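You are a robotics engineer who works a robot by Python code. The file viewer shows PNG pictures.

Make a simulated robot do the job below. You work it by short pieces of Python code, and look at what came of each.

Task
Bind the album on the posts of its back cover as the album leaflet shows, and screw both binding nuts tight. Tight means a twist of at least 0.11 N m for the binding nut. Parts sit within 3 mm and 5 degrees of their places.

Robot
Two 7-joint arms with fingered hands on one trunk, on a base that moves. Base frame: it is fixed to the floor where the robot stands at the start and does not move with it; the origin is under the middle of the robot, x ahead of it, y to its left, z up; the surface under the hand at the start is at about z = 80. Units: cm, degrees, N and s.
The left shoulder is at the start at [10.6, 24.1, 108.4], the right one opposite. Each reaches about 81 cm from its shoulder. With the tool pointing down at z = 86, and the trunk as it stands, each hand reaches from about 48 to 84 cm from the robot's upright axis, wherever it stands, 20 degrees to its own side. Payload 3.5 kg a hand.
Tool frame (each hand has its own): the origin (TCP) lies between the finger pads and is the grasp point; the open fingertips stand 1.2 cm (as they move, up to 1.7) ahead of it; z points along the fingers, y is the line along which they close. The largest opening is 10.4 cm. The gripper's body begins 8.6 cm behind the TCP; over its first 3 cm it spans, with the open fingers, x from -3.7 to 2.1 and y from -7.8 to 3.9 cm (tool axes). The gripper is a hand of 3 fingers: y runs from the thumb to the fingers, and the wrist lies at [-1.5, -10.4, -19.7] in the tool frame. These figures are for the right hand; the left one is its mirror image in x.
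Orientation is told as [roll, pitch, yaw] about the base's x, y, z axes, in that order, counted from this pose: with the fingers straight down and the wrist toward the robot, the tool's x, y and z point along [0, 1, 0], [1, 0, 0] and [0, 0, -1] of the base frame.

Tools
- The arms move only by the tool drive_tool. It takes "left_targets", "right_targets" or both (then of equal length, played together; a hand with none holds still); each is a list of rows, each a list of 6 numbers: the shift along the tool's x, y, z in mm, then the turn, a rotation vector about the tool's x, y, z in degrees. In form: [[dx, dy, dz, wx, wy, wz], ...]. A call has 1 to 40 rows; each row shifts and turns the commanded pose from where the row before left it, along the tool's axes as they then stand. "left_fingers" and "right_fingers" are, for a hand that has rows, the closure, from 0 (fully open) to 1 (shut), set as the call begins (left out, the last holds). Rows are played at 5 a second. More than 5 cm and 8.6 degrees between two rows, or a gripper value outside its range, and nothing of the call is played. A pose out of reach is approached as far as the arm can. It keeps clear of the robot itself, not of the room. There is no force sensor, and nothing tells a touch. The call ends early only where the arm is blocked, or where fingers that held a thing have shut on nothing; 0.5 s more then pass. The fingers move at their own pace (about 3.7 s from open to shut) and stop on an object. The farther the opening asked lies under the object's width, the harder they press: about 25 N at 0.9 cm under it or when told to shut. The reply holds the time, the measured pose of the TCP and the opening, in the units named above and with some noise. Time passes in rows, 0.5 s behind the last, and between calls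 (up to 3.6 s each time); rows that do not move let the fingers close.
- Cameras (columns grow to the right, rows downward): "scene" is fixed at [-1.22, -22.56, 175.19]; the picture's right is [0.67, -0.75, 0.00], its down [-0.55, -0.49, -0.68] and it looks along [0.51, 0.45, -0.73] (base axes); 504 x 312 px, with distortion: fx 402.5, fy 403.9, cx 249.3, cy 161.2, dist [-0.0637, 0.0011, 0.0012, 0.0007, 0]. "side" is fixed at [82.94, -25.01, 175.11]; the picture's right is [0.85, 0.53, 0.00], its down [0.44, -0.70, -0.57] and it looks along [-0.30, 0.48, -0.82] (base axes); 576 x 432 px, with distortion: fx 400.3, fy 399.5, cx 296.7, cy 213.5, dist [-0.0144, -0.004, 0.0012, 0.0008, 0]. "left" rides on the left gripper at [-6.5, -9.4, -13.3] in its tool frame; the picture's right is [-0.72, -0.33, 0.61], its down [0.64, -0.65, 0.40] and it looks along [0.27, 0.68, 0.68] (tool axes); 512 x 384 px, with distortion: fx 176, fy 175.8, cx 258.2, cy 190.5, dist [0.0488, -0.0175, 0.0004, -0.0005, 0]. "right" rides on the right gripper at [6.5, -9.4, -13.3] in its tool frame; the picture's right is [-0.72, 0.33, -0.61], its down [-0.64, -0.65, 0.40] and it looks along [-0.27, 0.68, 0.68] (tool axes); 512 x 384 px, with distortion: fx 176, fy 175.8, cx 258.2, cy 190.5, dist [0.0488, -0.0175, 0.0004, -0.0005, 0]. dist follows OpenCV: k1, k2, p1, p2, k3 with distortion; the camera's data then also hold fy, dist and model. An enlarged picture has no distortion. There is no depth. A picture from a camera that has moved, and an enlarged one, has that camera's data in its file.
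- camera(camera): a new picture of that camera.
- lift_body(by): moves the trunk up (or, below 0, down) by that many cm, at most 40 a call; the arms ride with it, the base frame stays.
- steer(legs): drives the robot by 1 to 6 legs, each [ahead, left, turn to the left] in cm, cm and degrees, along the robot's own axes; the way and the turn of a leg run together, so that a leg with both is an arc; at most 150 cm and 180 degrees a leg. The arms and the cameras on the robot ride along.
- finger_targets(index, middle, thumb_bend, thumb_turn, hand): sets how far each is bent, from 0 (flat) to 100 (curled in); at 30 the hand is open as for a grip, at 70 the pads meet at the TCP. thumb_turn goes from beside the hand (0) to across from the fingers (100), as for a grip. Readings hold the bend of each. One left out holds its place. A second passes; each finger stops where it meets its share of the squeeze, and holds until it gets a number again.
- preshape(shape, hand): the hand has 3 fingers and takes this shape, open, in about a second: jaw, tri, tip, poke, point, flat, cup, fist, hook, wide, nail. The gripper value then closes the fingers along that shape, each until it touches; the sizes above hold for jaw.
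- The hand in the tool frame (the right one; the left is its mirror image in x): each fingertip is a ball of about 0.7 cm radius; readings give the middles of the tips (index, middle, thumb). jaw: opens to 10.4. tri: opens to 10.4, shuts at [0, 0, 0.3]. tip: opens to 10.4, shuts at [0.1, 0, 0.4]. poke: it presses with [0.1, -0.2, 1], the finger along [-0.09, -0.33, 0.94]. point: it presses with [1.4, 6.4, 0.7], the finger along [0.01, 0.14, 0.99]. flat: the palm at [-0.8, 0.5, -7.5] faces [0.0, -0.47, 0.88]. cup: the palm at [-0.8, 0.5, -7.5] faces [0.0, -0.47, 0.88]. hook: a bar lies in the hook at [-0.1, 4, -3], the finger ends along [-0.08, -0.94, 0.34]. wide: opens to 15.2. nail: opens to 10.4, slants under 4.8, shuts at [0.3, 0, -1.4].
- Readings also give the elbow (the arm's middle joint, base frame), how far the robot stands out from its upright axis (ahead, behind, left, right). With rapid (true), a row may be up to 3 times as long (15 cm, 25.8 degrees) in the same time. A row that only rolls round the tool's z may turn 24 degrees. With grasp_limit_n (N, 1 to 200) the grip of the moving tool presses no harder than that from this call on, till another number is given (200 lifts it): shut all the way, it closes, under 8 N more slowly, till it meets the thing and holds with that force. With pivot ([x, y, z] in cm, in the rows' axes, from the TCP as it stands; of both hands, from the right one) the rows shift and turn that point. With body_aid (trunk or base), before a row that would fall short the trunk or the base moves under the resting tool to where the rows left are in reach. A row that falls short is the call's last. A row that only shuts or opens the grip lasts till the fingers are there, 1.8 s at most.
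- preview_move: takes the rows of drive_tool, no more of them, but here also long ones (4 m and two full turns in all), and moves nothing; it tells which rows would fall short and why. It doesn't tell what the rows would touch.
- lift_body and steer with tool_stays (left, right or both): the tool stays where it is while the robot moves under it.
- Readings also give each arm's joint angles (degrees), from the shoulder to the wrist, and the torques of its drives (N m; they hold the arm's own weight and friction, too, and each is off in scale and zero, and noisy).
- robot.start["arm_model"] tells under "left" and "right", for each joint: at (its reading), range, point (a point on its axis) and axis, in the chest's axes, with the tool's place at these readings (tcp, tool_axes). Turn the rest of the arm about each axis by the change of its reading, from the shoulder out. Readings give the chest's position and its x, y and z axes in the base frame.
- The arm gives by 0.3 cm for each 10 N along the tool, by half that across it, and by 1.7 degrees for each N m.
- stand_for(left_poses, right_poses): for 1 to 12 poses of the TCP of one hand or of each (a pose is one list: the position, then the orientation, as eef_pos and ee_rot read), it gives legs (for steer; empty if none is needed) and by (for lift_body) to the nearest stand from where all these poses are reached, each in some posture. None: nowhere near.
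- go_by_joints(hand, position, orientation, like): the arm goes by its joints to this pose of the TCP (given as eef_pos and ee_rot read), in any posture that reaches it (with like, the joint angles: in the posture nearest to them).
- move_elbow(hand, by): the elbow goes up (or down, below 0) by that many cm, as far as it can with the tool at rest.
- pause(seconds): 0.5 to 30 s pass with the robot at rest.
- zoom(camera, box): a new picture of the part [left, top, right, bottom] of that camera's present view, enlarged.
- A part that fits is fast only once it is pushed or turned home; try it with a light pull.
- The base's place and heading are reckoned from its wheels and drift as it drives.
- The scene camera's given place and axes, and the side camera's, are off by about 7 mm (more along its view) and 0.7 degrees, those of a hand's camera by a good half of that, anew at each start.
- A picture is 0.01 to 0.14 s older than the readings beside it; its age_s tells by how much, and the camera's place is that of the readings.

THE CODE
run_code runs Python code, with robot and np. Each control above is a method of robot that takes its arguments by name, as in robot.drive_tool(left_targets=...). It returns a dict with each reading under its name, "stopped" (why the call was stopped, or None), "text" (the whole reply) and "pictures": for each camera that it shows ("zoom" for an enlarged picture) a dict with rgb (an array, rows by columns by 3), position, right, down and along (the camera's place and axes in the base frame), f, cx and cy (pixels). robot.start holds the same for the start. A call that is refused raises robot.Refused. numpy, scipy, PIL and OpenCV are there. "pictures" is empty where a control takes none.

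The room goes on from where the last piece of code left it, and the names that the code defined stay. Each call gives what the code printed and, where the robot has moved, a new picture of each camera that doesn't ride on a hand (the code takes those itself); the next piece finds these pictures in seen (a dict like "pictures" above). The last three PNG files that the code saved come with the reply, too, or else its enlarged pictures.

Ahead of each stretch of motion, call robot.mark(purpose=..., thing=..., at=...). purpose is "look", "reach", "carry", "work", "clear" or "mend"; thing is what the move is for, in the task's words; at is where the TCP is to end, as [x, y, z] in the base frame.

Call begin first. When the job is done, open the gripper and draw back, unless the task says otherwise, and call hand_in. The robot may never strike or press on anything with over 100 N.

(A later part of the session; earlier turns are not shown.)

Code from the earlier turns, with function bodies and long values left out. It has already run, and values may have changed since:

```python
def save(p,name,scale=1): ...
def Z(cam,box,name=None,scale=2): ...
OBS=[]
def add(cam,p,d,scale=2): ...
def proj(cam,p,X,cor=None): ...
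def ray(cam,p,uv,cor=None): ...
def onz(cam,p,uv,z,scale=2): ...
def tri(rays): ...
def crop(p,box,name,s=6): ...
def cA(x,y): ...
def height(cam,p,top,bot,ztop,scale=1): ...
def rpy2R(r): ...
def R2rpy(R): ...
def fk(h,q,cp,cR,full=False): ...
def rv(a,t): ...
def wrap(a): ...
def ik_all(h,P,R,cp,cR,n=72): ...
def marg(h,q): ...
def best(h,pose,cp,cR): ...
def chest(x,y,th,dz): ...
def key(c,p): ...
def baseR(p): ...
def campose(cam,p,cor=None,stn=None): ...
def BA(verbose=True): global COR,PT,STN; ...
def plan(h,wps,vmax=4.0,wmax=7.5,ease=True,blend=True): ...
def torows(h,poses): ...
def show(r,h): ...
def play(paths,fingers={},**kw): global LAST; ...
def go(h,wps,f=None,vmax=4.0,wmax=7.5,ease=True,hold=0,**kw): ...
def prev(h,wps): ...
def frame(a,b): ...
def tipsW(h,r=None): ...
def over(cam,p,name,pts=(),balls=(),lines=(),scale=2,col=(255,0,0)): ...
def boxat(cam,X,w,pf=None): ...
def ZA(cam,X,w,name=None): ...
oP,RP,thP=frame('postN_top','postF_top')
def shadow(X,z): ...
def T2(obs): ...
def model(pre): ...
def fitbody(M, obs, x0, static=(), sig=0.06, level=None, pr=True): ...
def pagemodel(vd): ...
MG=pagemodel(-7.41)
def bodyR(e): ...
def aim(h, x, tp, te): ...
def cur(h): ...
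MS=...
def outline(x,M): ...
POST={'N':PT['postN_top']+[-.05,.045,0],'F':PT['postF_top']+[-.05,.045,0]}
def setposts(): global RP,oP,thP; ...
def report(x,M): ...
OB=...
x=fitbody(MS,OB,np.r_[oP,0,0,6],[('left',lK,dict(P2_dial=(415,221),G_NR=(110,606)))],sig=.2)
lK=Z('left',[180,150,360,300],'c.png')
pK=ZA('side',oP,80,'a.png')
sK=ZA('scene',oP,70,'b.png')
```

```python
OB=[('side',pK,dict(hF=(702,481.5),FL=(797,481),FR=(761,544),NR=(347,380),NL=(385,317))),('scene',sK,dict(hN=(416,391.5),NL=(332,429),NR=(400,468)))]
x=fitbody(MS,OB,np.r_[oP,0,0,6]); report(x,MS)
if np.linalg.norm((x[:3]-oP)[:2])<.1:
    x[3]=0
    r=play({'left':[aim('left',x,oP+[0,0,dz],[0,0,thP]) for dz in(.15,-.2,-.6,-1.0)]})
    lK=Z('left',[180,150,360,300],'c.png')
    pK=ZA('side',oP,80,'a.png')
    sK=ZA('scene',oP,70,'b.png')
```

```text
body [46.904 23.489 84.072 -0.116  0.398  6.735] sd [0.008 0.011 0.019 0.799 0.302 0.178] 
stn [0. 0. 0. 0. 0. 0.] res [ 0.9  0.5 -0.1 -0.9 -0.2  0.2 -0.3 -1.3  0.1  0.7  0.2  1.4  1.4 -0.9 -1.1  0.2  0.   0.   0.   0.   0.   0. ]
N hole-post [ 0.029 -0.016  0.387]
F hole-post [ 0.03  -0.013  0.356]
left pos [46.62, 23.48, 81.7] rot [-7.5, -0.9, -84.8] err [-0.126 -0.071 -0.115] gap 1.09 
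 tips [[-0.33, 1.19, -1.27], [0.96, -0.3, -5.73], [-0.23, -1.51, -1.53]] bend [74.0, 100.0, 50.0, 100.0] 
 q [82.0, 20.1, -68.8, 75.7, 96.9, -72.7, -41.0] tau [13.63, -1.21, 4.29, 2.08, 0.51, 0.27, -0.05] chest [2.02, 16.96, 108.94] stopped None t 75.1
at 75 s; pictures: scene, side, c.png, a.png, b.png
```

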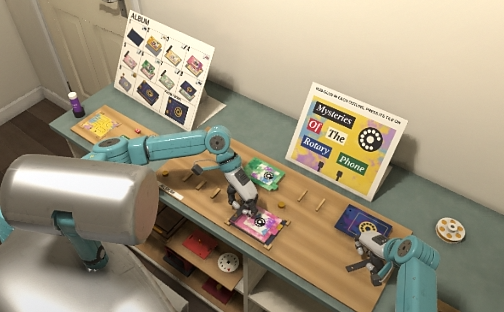

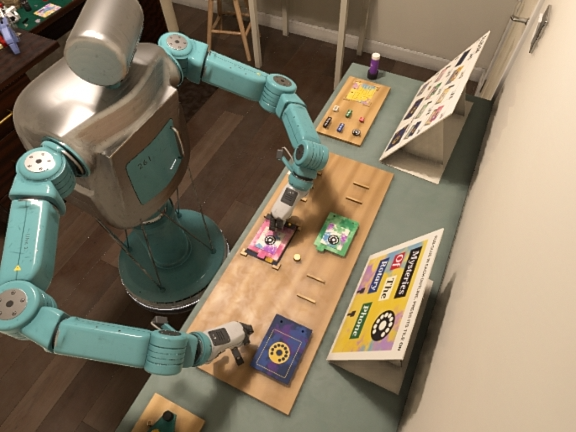

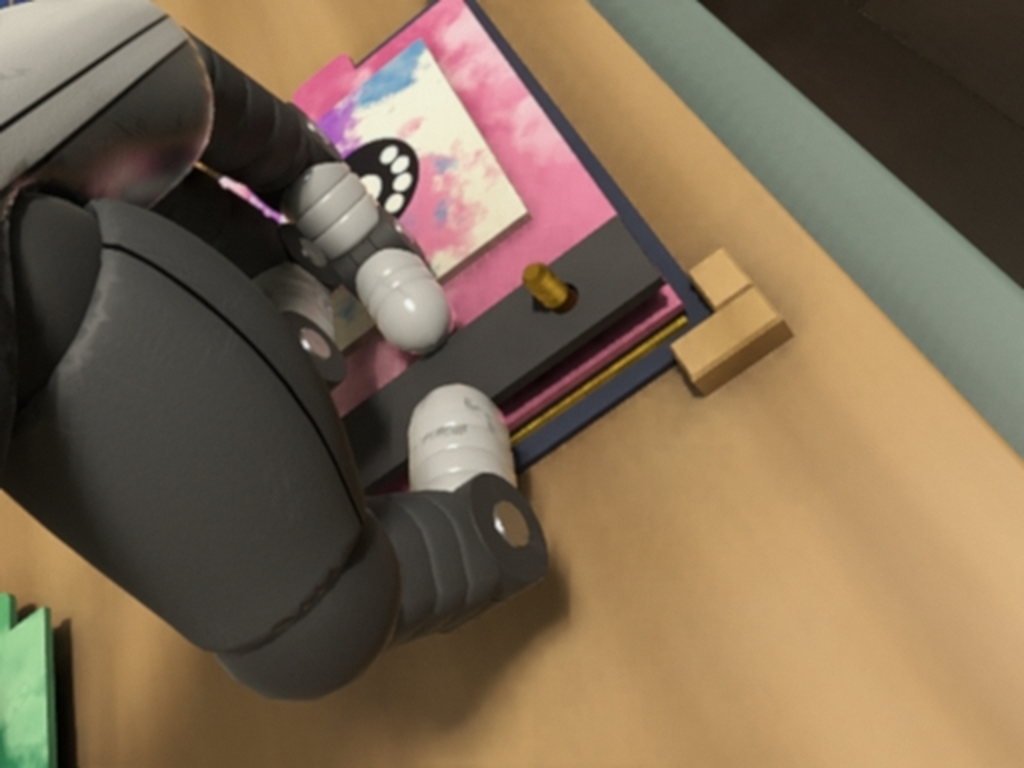

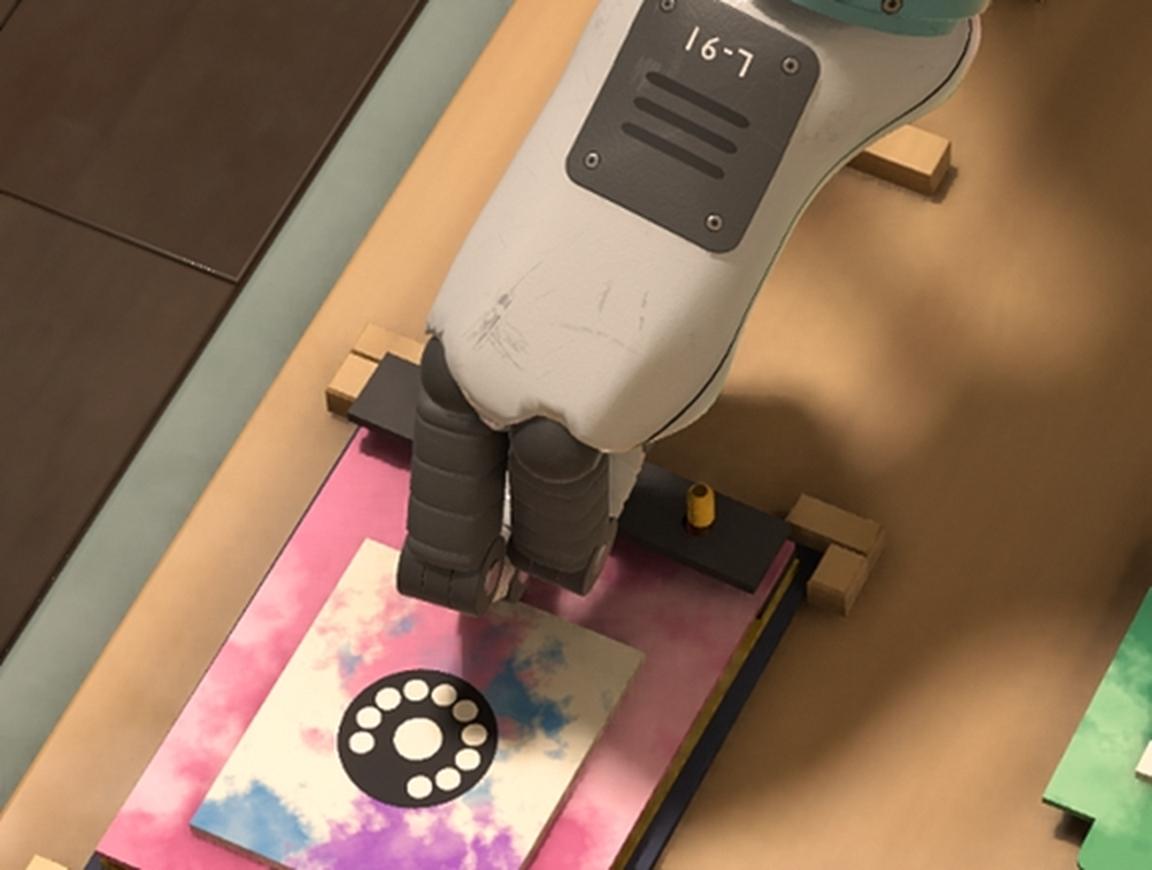

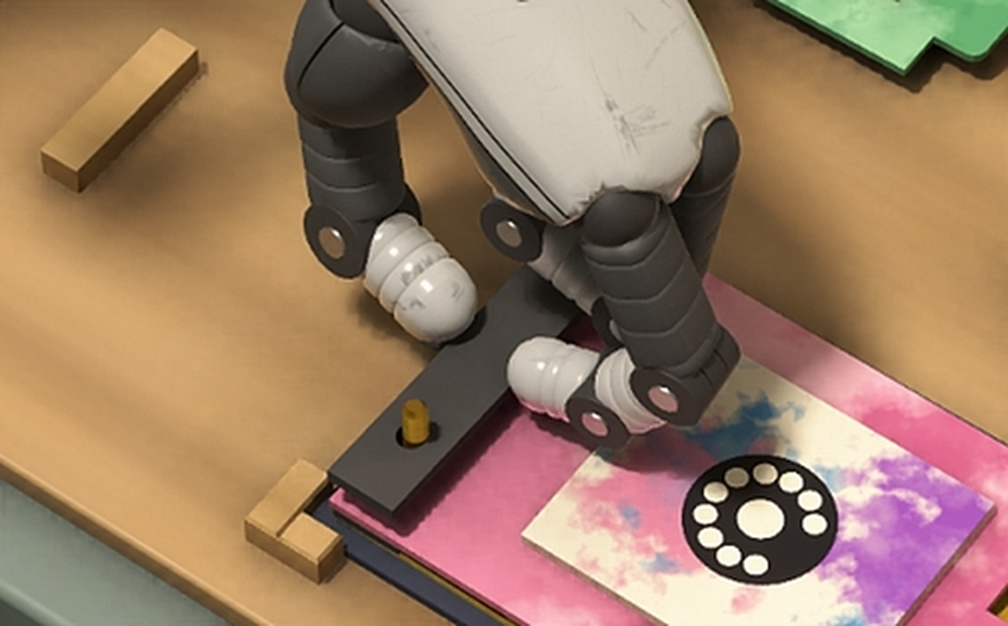

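```python
c=cur('left')
r=play({'left':[c+[.06,0,-.2,0,0,0]]})
robot.mark(purpose='clear',thing='second spacer strip',at=[48.0,24.0,86.0])
r=play({'left':[cur('left')]},{'left':0.75})
lK=Z('left',[180,150,360,300],'c.png')
sK=ZA('scene',oP,70,'b.png')
```

```text
left pos [46.67, 23.36, 81.72] rot [-7.5, -0.9, -84.8] err [-0.136 -0.191  0.105] gap 1.09 
 tips [[-0.33, 1.19, -1.27], [0.96, -0.3, -5.73], [-0.23, -1.51, -1.53]] bend [74.0, 100.0, 50.0, 100.0] 
 q [81.9, 19.9, -68.8, 75.1, 96.8, -72.7, -41.5] tau [13.7, -1.44, 4.37, 1.84, 0.59, 0.28, -0.04] chest [2.02, 16.96, 108.94] stopped None t 75.6
left pos [46.67, 23.36, 81.73] rot [-7.5, -0.9, -84.8] err [-0.136 -0.191  0.115] gap 2.55 
 tips [[-0.3, 2.04, -1.37], [0.89, -0.48, -4.84], [-0.2, -2.15, -1.58]] bend [71.0, 94.0, 50.0, 100.0] 
 q [81.9, 19.9, -68.8, 75.1, 96.8, -72.7, -41.4] tau [14.19, -0.92, 4.32, 2.07, 0.55, 0.32, -0.01] chest [2.02, 16.96, 108.94] stopped None t 76.8
at 77 s; pictures: scene, side, c.png, b.png
```

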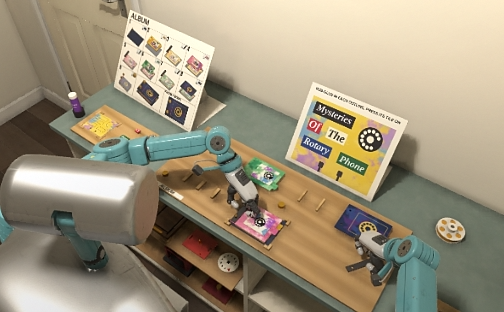

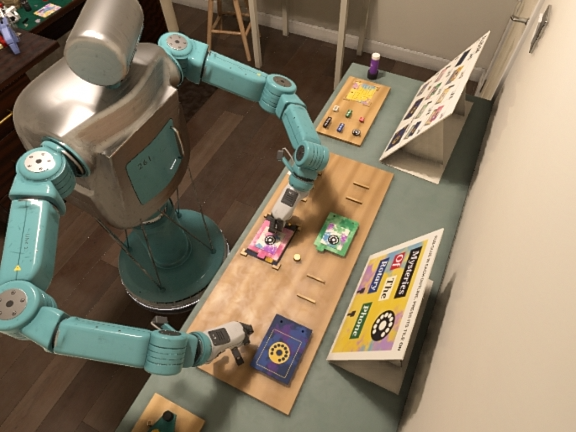

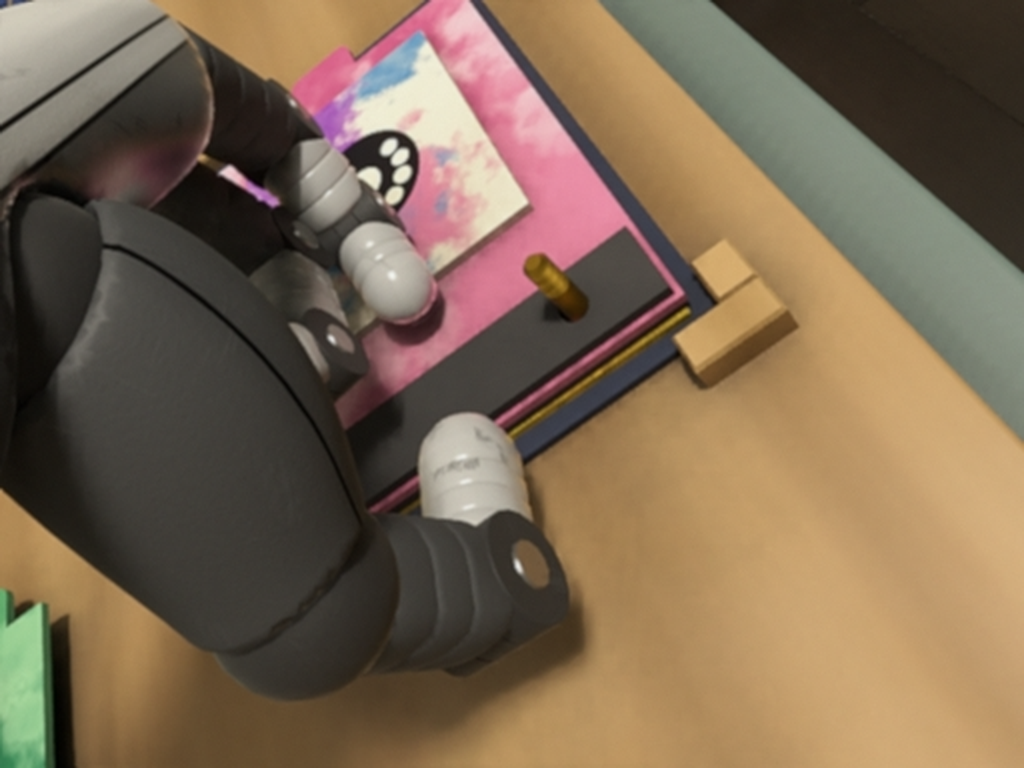

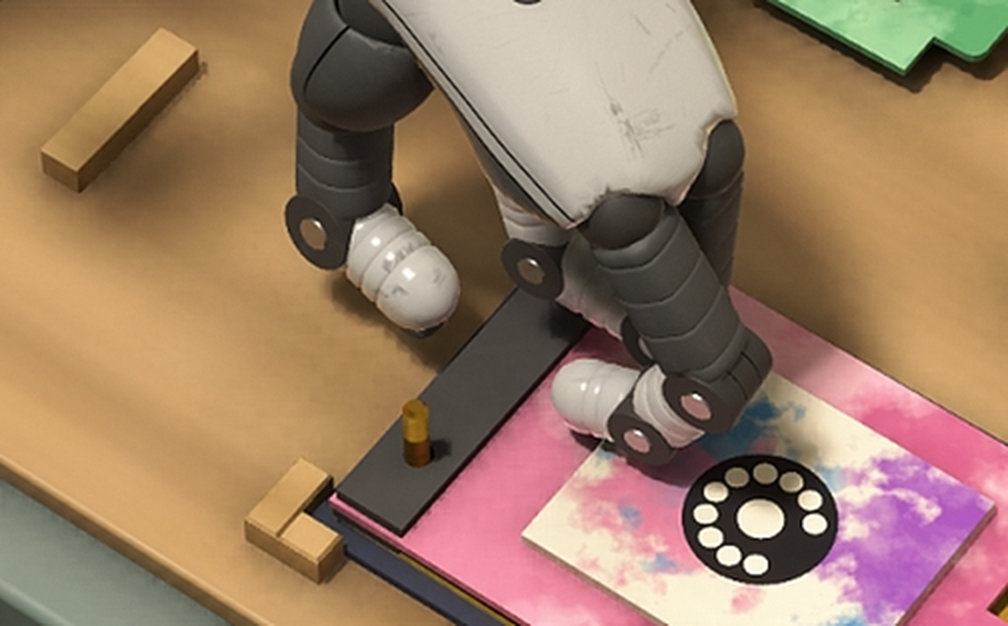

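```python
o,Rf,th=frame('G_hN','G_hF'); gG=o+Rf@[0,-5.5,0]; print(gG,th)
c=cur('left')
r=go('left',[c+[0,0,3.2,2,0,0],[48.5,24,87,-2,-1,-72]],f=0.03)
robot.mark(purpose='reach',thing='green page',at=[float(gG[0]),float(gG[1]),81.85])
r=robot.preshape(shape='jaw',hand='left'); show(r,'left')
r=go('left',[[gG[0]-1,gG[1]-.3,86.5,0,-.7,th-4],[gG[0]+.06,gG[1]+.1,84.0,0,-.7,th]],f=0.03)
lF=ZA('left',gG,200); over('left',lF,'a.png',[PT[n] for n in PT if n.startswith('G_')],tipsW('left'))
pH=ZA('side',gG,80); over('side',pH,'b.png',[],tipsW('left'))
pP=ZA('side',oP+[0,-3,-1],80); over('side',pP,'c.png',[POST['N'],POST['F']])
```

```text
[61.745 28.3   81.663] 6.688846837619179
left pos [48.38, 23.74, 87.12] rot [-1.9, -0.8, -71.9] err [-0.12 -0.26  0.12] gap 9.11 
 tips [[-0.01, 5.68, 0.33], [0.87, -0.39, -4.68], [0.05, -5.8, 0.25]] bend [32.0, 93.0, 35.0, 98.0] 
 q [86.5, 24.3, -67.7, 86.1, 88.3, -68.6, -21.9] tau [13.7, -0.75, 4.78, 1.67, 0.43, 0.55, -0.06] chest [2.02, 16.96, 108.94] stopped None t 78.1
left pos [48.37, 23.74, 87.1] rot [-2.0, -0.8, -71.9] err [-0.13 -0.26  0.1 ] gap 9.71 
 tips [[-0.62, 5.88, 0.23], [1.12, 5.39, 0.43], [-0.03, -5.9, 0.25]] bend [30.0, 34.0, 33.0, 97.0] 
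 q [86.4, 24.3, -67.7, 86.1, 88.4, -68.6, -22.0] tau [13.82, -1.04, 4.79, 1.64, 0.39, 0.56, -0.02] chest [2.02, 16.96, 108.94] stopped None t 79.0
left pos [61.57, 28.46, 83.86] rot [-0.1, -0.7, 6.9] err [-0.235  0.06  -0.14 ] gap 9.86 
 tips [[-0.57, 5.54, 0.41], [1.13, 5.81, 0.42], [-0.01, -5.81, 0.29]] bend [32.0, 31.0, 13.0, 98.0] 
 q [89.8, 11.4, -76.0, 68.2, 41.6, -73.7, 58.3] tau [15.03, -1.11, 3.81, 1.96, -0.39, 0.47, 0.04] chest [2.01, 16.97, 108.97] stopped None t 81.9
at 82 s; pictures: scene, side, a.png, b.png, c.png
```

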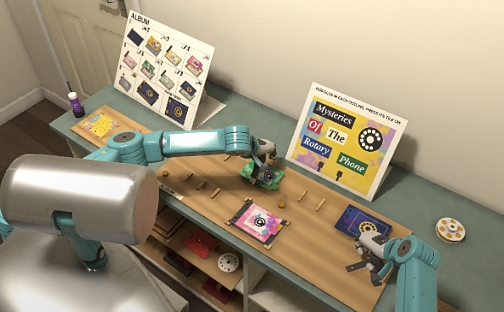

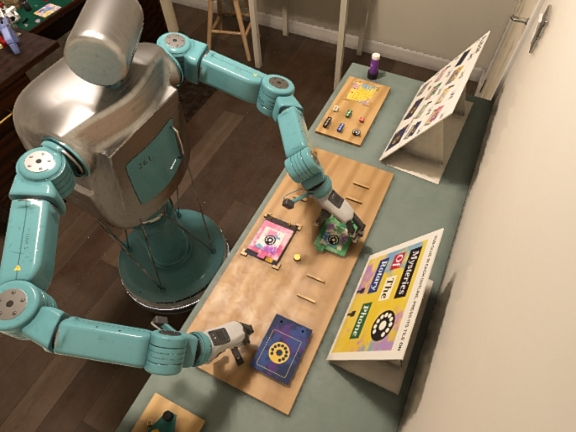

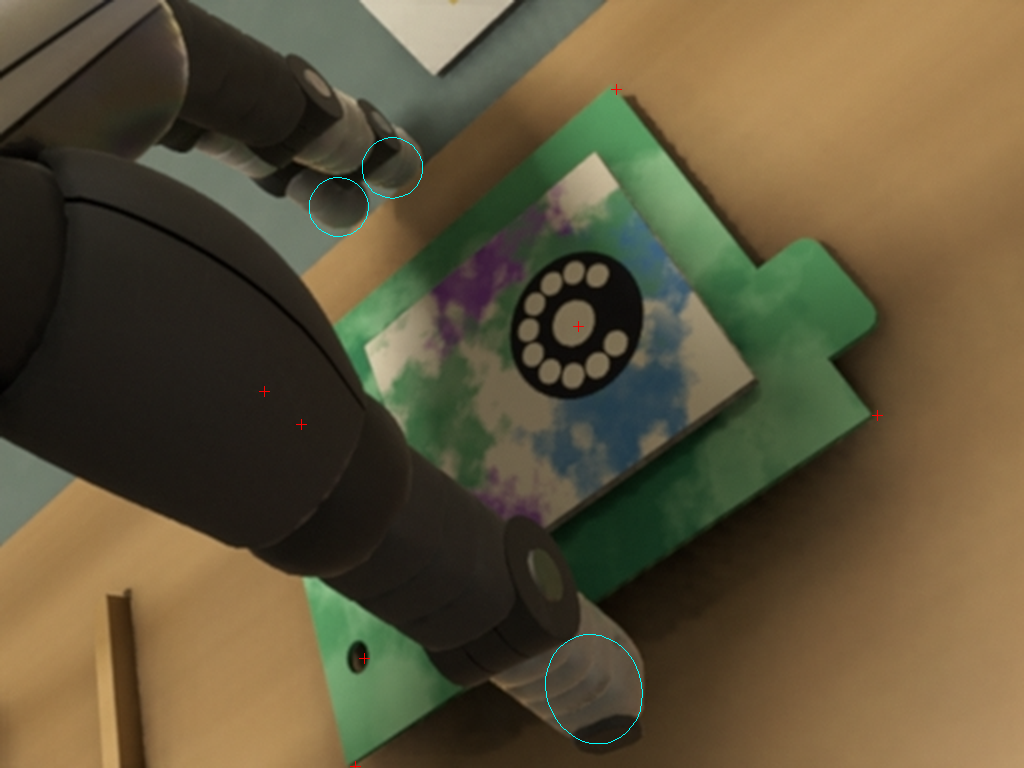

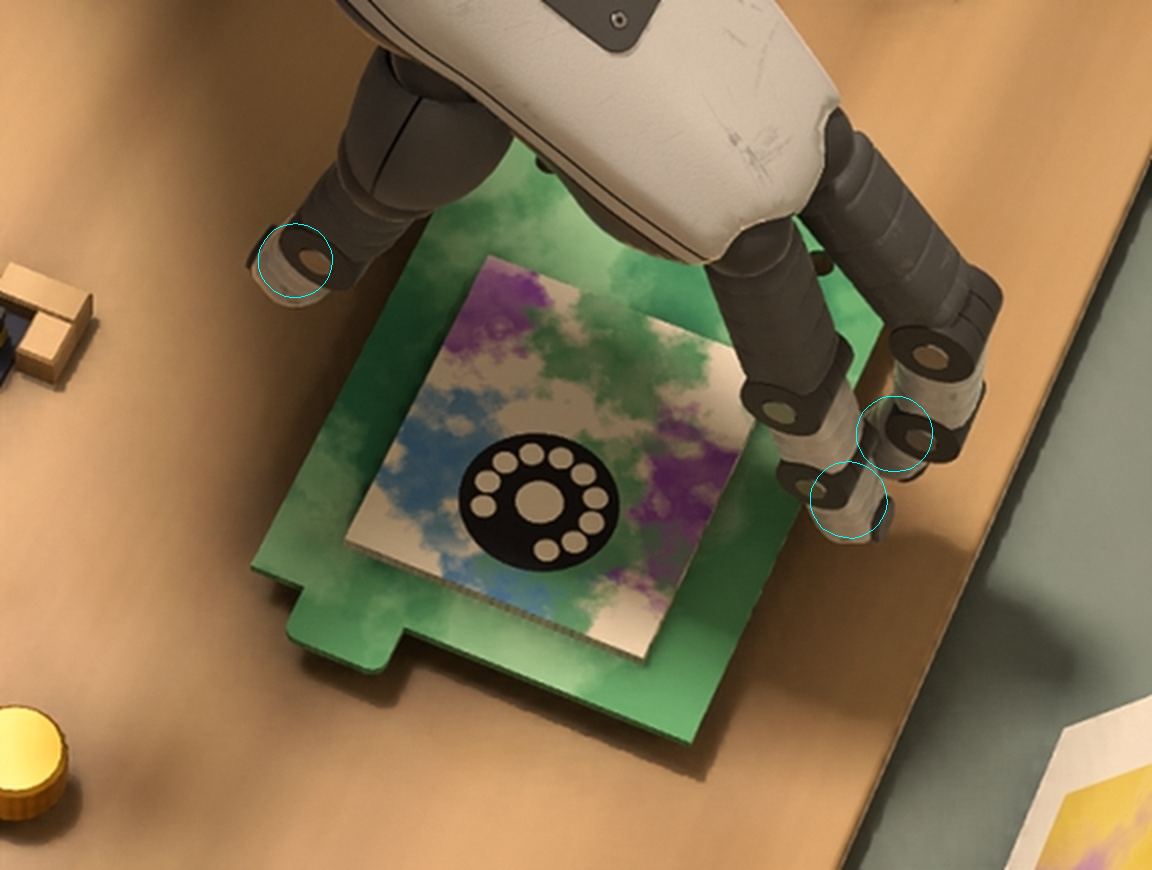

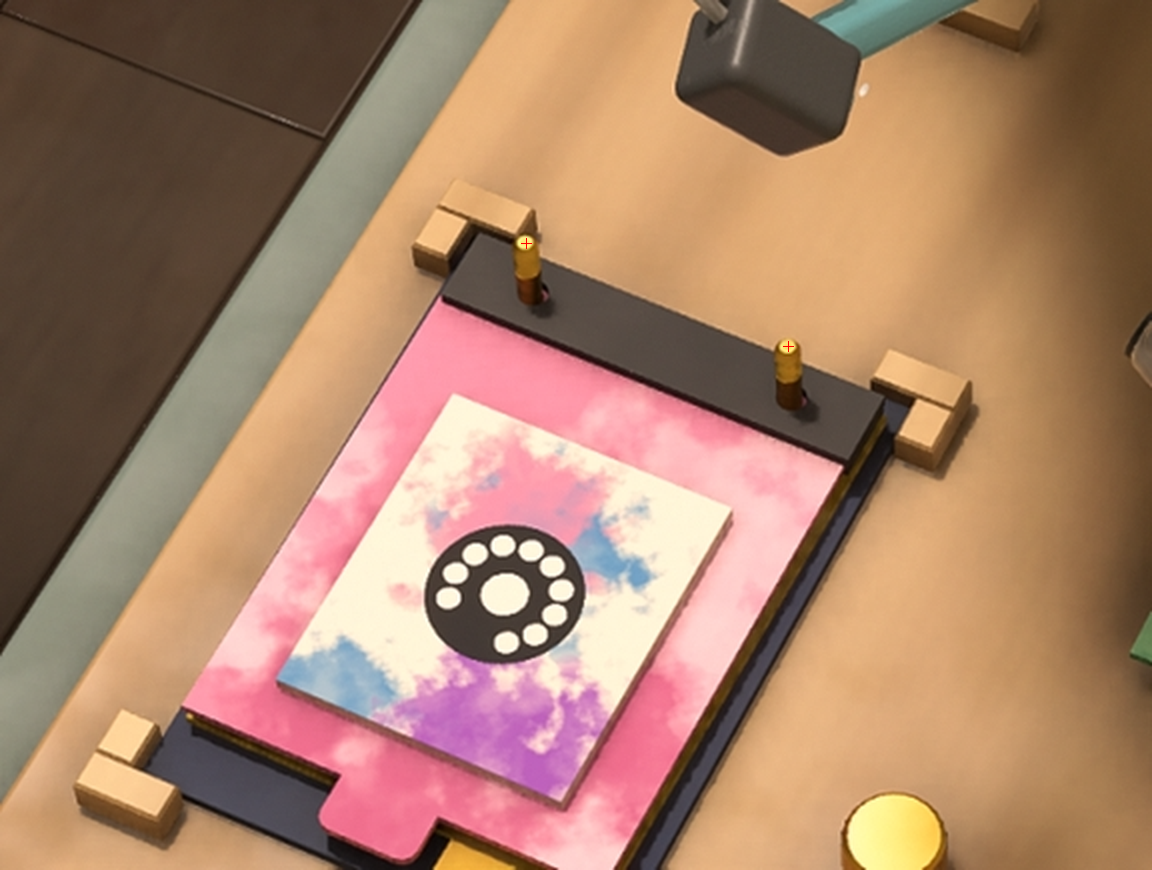

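```python
add('left',lF,dict(G_dial=(574,323),G_FR=(612,87),G_NR=(872,413),G_hN=(358,657)))
c=cur('left')
r=go('left',[[c[0]+.17,c[1]-.02,81.72,0,-.7,th-.1]],vmax=1.0)
if r['left_eef_pos'][2]<82.1:
    r=go('left',[cur('left')+[0,0,.02,0,0,0]],f=0.3,hold=5,grasp_limit_n=5)
lG=Z('left',[180,150,380,320],'c.png')
pH=ZA('side',gG,80,'a.png')
sF=ZA('scene',gG,70,'b.png')
```

```text
left pos [61.89, 28.28, 81.81] rot [0.0, -1.0, 6.7] err [-0.085 -0.1    0.09 ] gap 9.82 
 tips [[-0.57, 5.54, 0.41], [1.1, 5.77, 0.39], [-0.01, -5.81, 0.29]] bend [32.0, 31.0, 13.0, 98.0] 
 q [87.8, 10.7, -76.6, 66.4, 39.8, -71.2, 58.5] tau [13.81, -1.74, 3.17, 1.06, -0.23, 0.3, 0.04] chest [1.98, 16.96, 108.98] stopped None t 82.9
left pos [61.79, 28.21, 81.94] rot [0.0, -0.9, 6.8] err [-0.185 -0.17   0.2  ] gap 8.67 
 tips [[-0.62, 4.93, 0.46], [1.13, 5.07, 0.34], [0.05, -4.91, 0.35]] bend [37.0, 37.0, 37.0, 98.0] 
 q [87.9, 10.6, -76.5, 66.3, 39.9, -71.3, 58.5] tau [13.16, -0.98, 2.88, 1.24, -0.09, 0.19, -0.01] chest [1.88, 17.01, 109.0] stopped None t 84.7
at 85 s; pictures: scene, side, c.png, a.png, b.png
```

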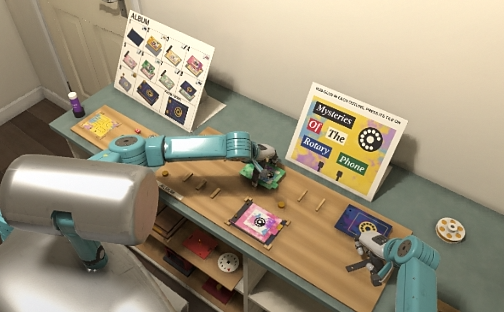

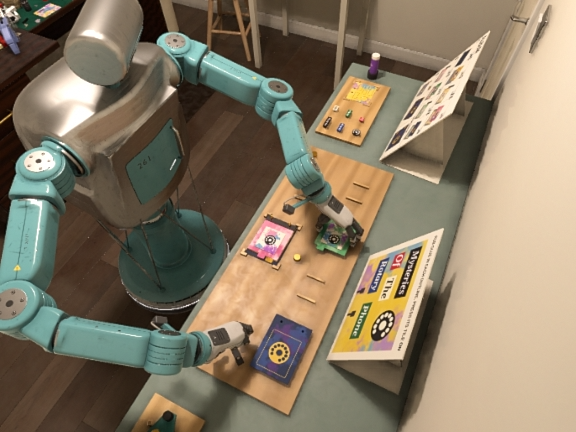

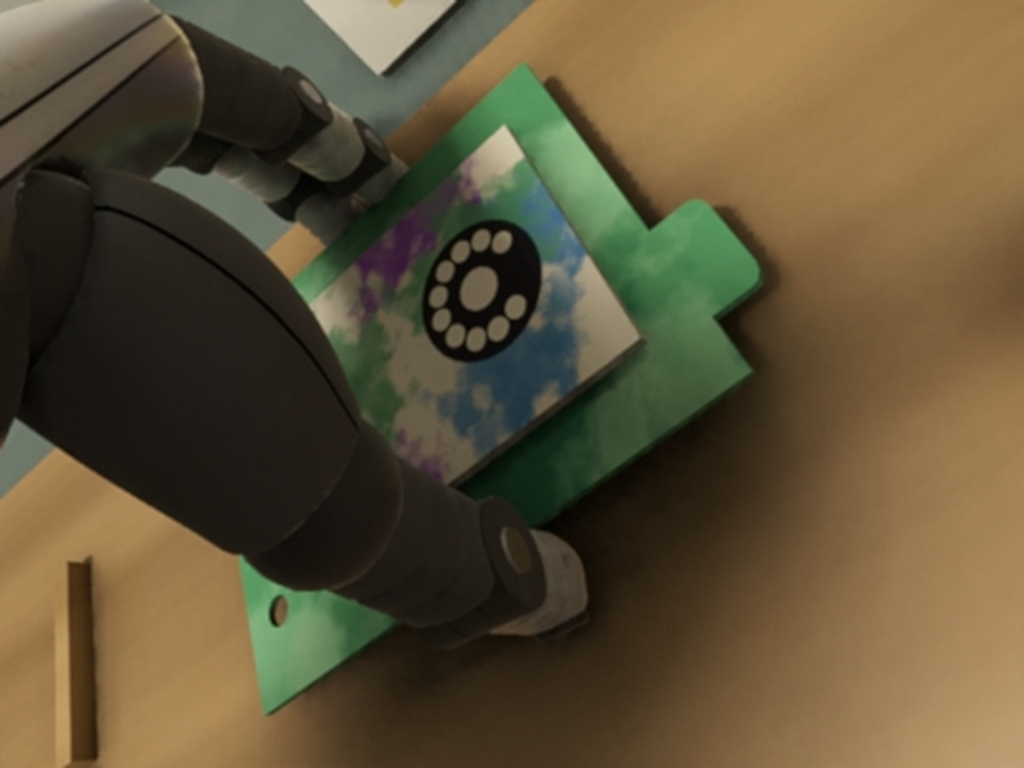

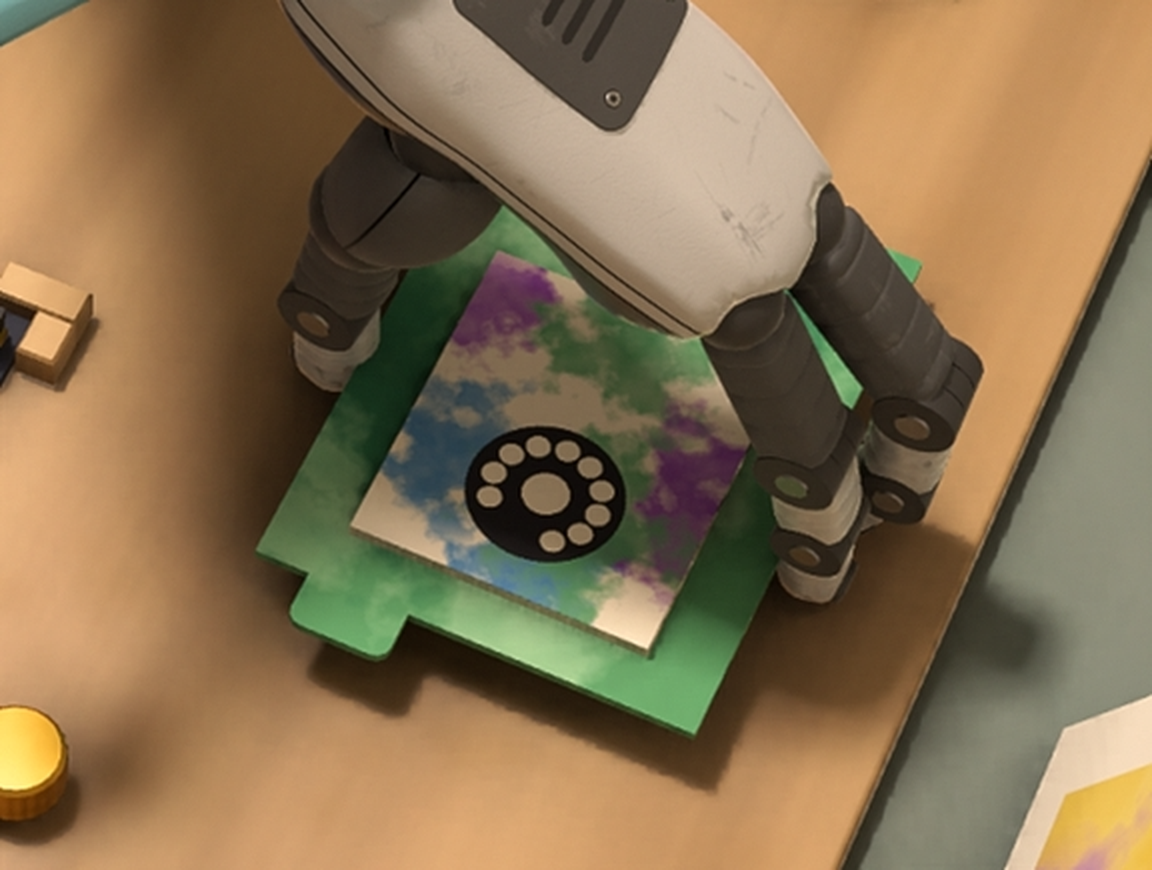

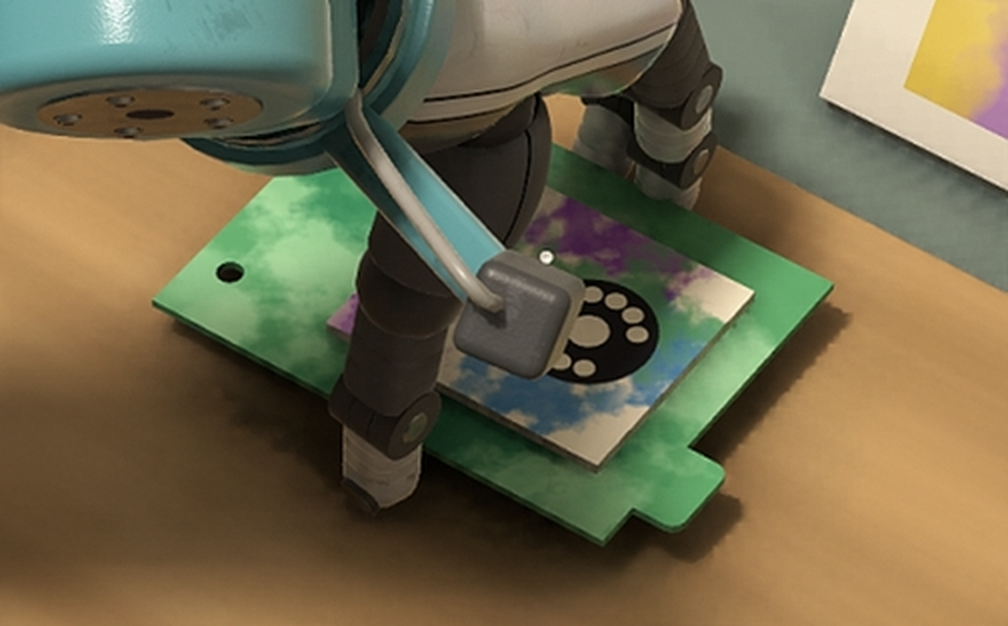

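```python
robot.mark(purpose='carry',thing='green page',at=[47.5,18.0,82.6])
c=cur('left'); r=go('left',[c+[0,0,2.6,0,0,0]],vmax=.8)
lH=Z('left',[180,150,380,320],'c.png')
pH=ZA('side',gG+[0,0,2],80,'a.png')
sF=ZA('scene',gG+[0,0,2],70,'b.png')
```

```text
left pos [61.82, 28.25, 84.37] rot [-0.1, -0.8, 6.8] err [-0.155 -0.13   0.03 ] gap 8.59 
 tips [[-0.62, 4.93, 0.46], [1.07, 4.98, 0.43], [-0.05, -4.85, 0.26]] bend [37.0, 37.0, 38.0, 98.0] 
 q [90.8, 11.2, -76.8, 67.7, 42.5, -73.4, 58.3] tau [15.37, -0.97, 4.1, 1.59, -0.26, 0.41, 0.0] chest [2.09, 17.02, 108.99] stopped None t 86.1
at 86 s; pictures: scene, side, c.png, a.png, b.png
```

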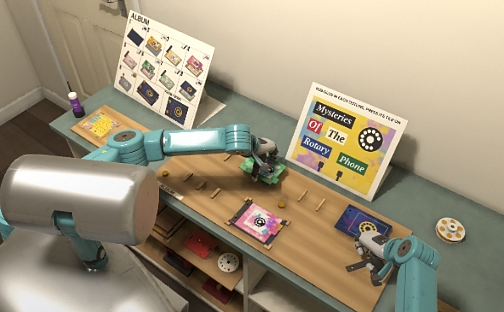

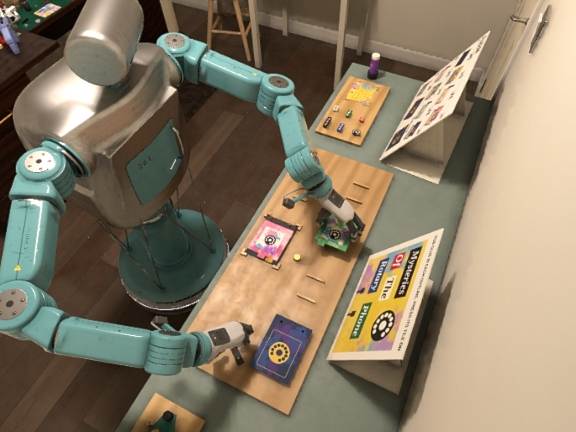

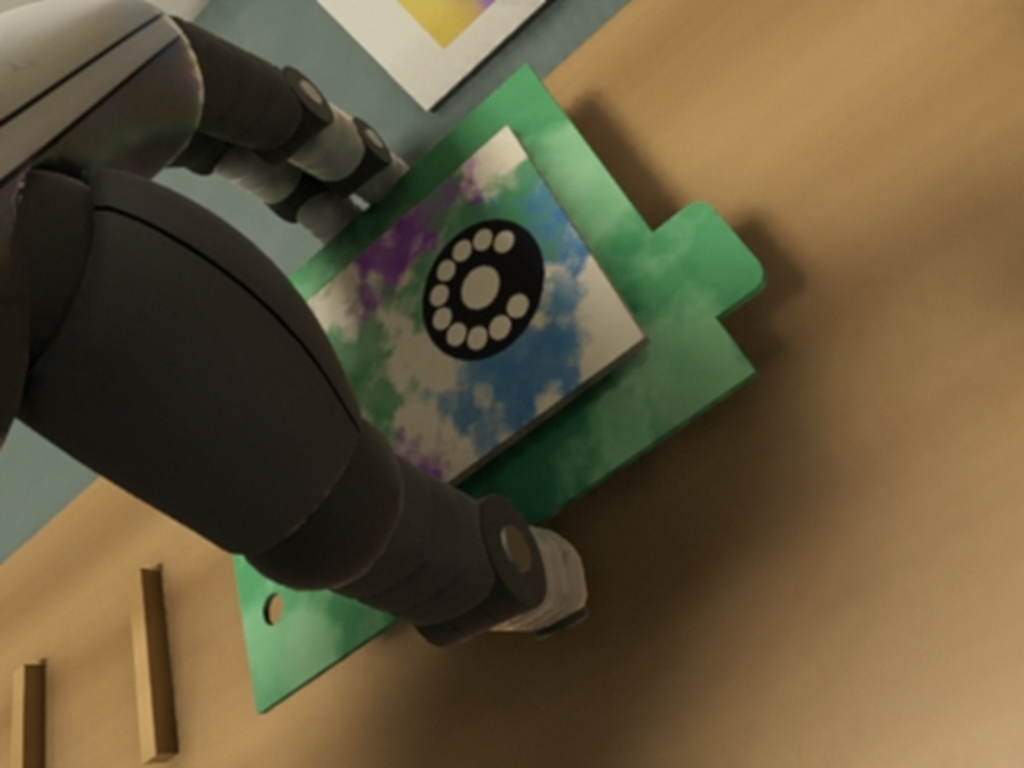

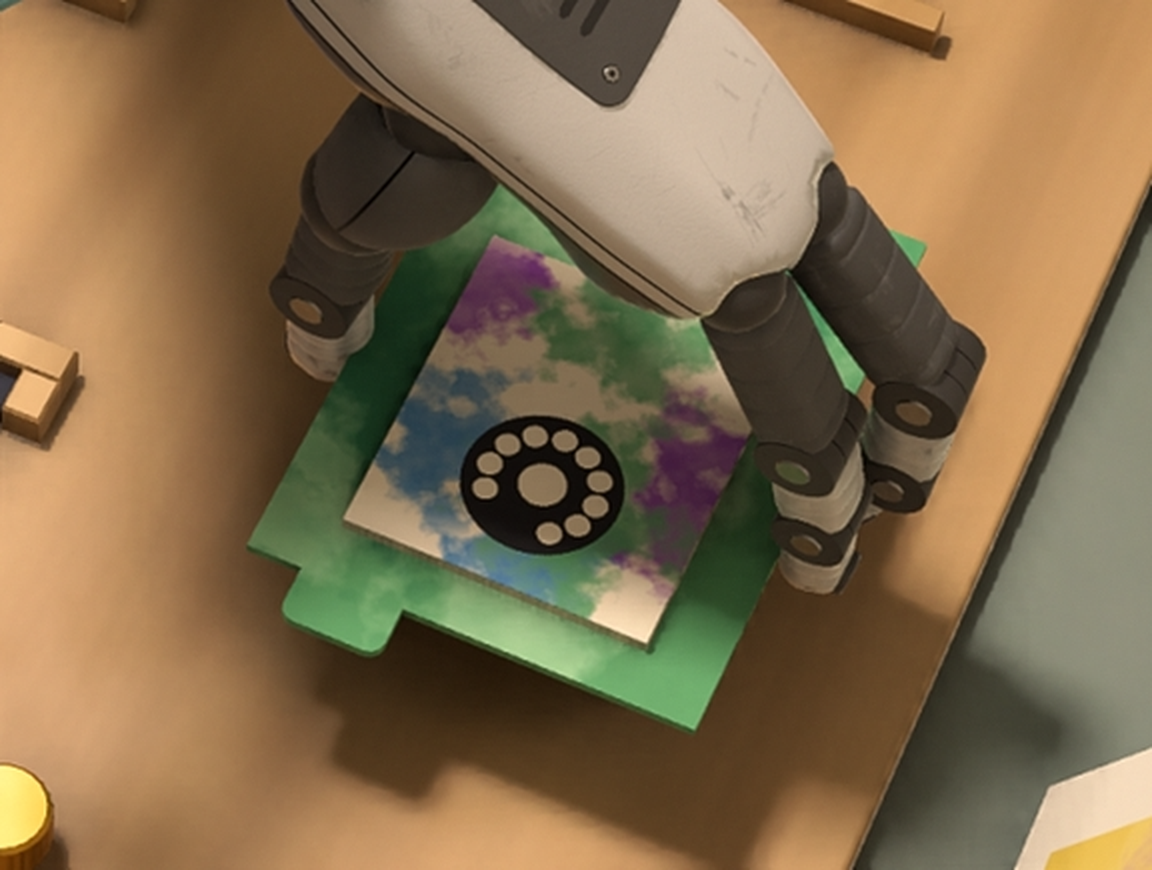

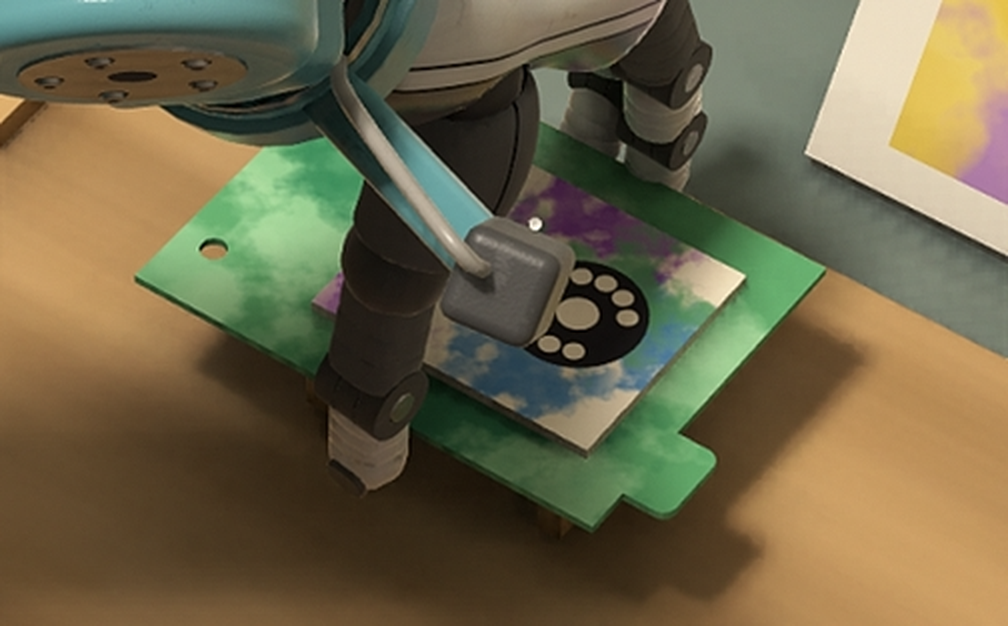

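```python
OB=[('left',lH,dict(hN=(273,609),NL=(259,713),FR=(527,62),NR=(757,372),dial=(481,288))),('side',pH,dict(NR=(246,544),FR=(695,728),FL=(928,243),dial=(542,485))),('scene',sF,dict(hN=(214,248.5),NL=(133,277),NR=(592,529),FR=(828,267),dial=(577.5,313.5)))]
x=fitbody(MG,OB,[61,33,84.5,0,0,6],sig=.2)
w=aim('left',x,oP+[0,0,0.85],[0,0,thP]); print(w)
c=cur('left')
W=[c+(w-c)*.2+[0,0,1.5,0,0,0],c+(w-c)*.85+[0,0,1.5,0,0,0],w]
r=go('left',W,vmax=2.6)
lH=Z('left',[180,150,400,320],'c.png')
pH=ZA('side',oP+[0,-4,0],90,'a.png')
sF=ZA('scene',oP+[0,-4,0],80,'b.png')
```

```text
body [61.335 33.8   84.376 -0.503 -0.34   5.892] sd [0.009 0.008 0.016 0.09  0.136 0.057] 
stn [ 0.081  0.073 -0.185 -0.052 -0.045  0.012] res [ 1.1 -0.4  0.5  0.4 -0.5 -1.  -0.   0.7 -1.1 -0.   0.6  3.3 -2.7  1.7 -0.8 -0.1  0.2 -1.  -0.7  0.4  1.8 -1.5 -0.5 -2.4 -2.2  0.  -1.5 -1.   0.4  0.4 -0.9
 -0.7 -0.6  0.2]
[47.59  18.093 84.465  0.507 -0.366  7.396]
left pos [47.36, 18.01, 84.35] rot [0.6, -0.5, 7.7] err [-0.23  -0.083 -0.115] gap 8.7 
 tips [[-0.59, 4.87, 0.54], [1.07, 4.98, 0.43], [-0.03, -4.99, 0.33]] bend [37.0, 38.0, 37.0, 99.0] 
 q [87.0, 6.3, -80.3, 97.4, 36.3, -98.0, 83.6] tau [12.46, -2.37, 4.58, 1.54, -0.42, 0.07, -0.01] chest [2.09, 17.02, 109.0] stopped None t 88.3
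at 88 s; pictures: scene, side, c.png, a.png, b.png
```

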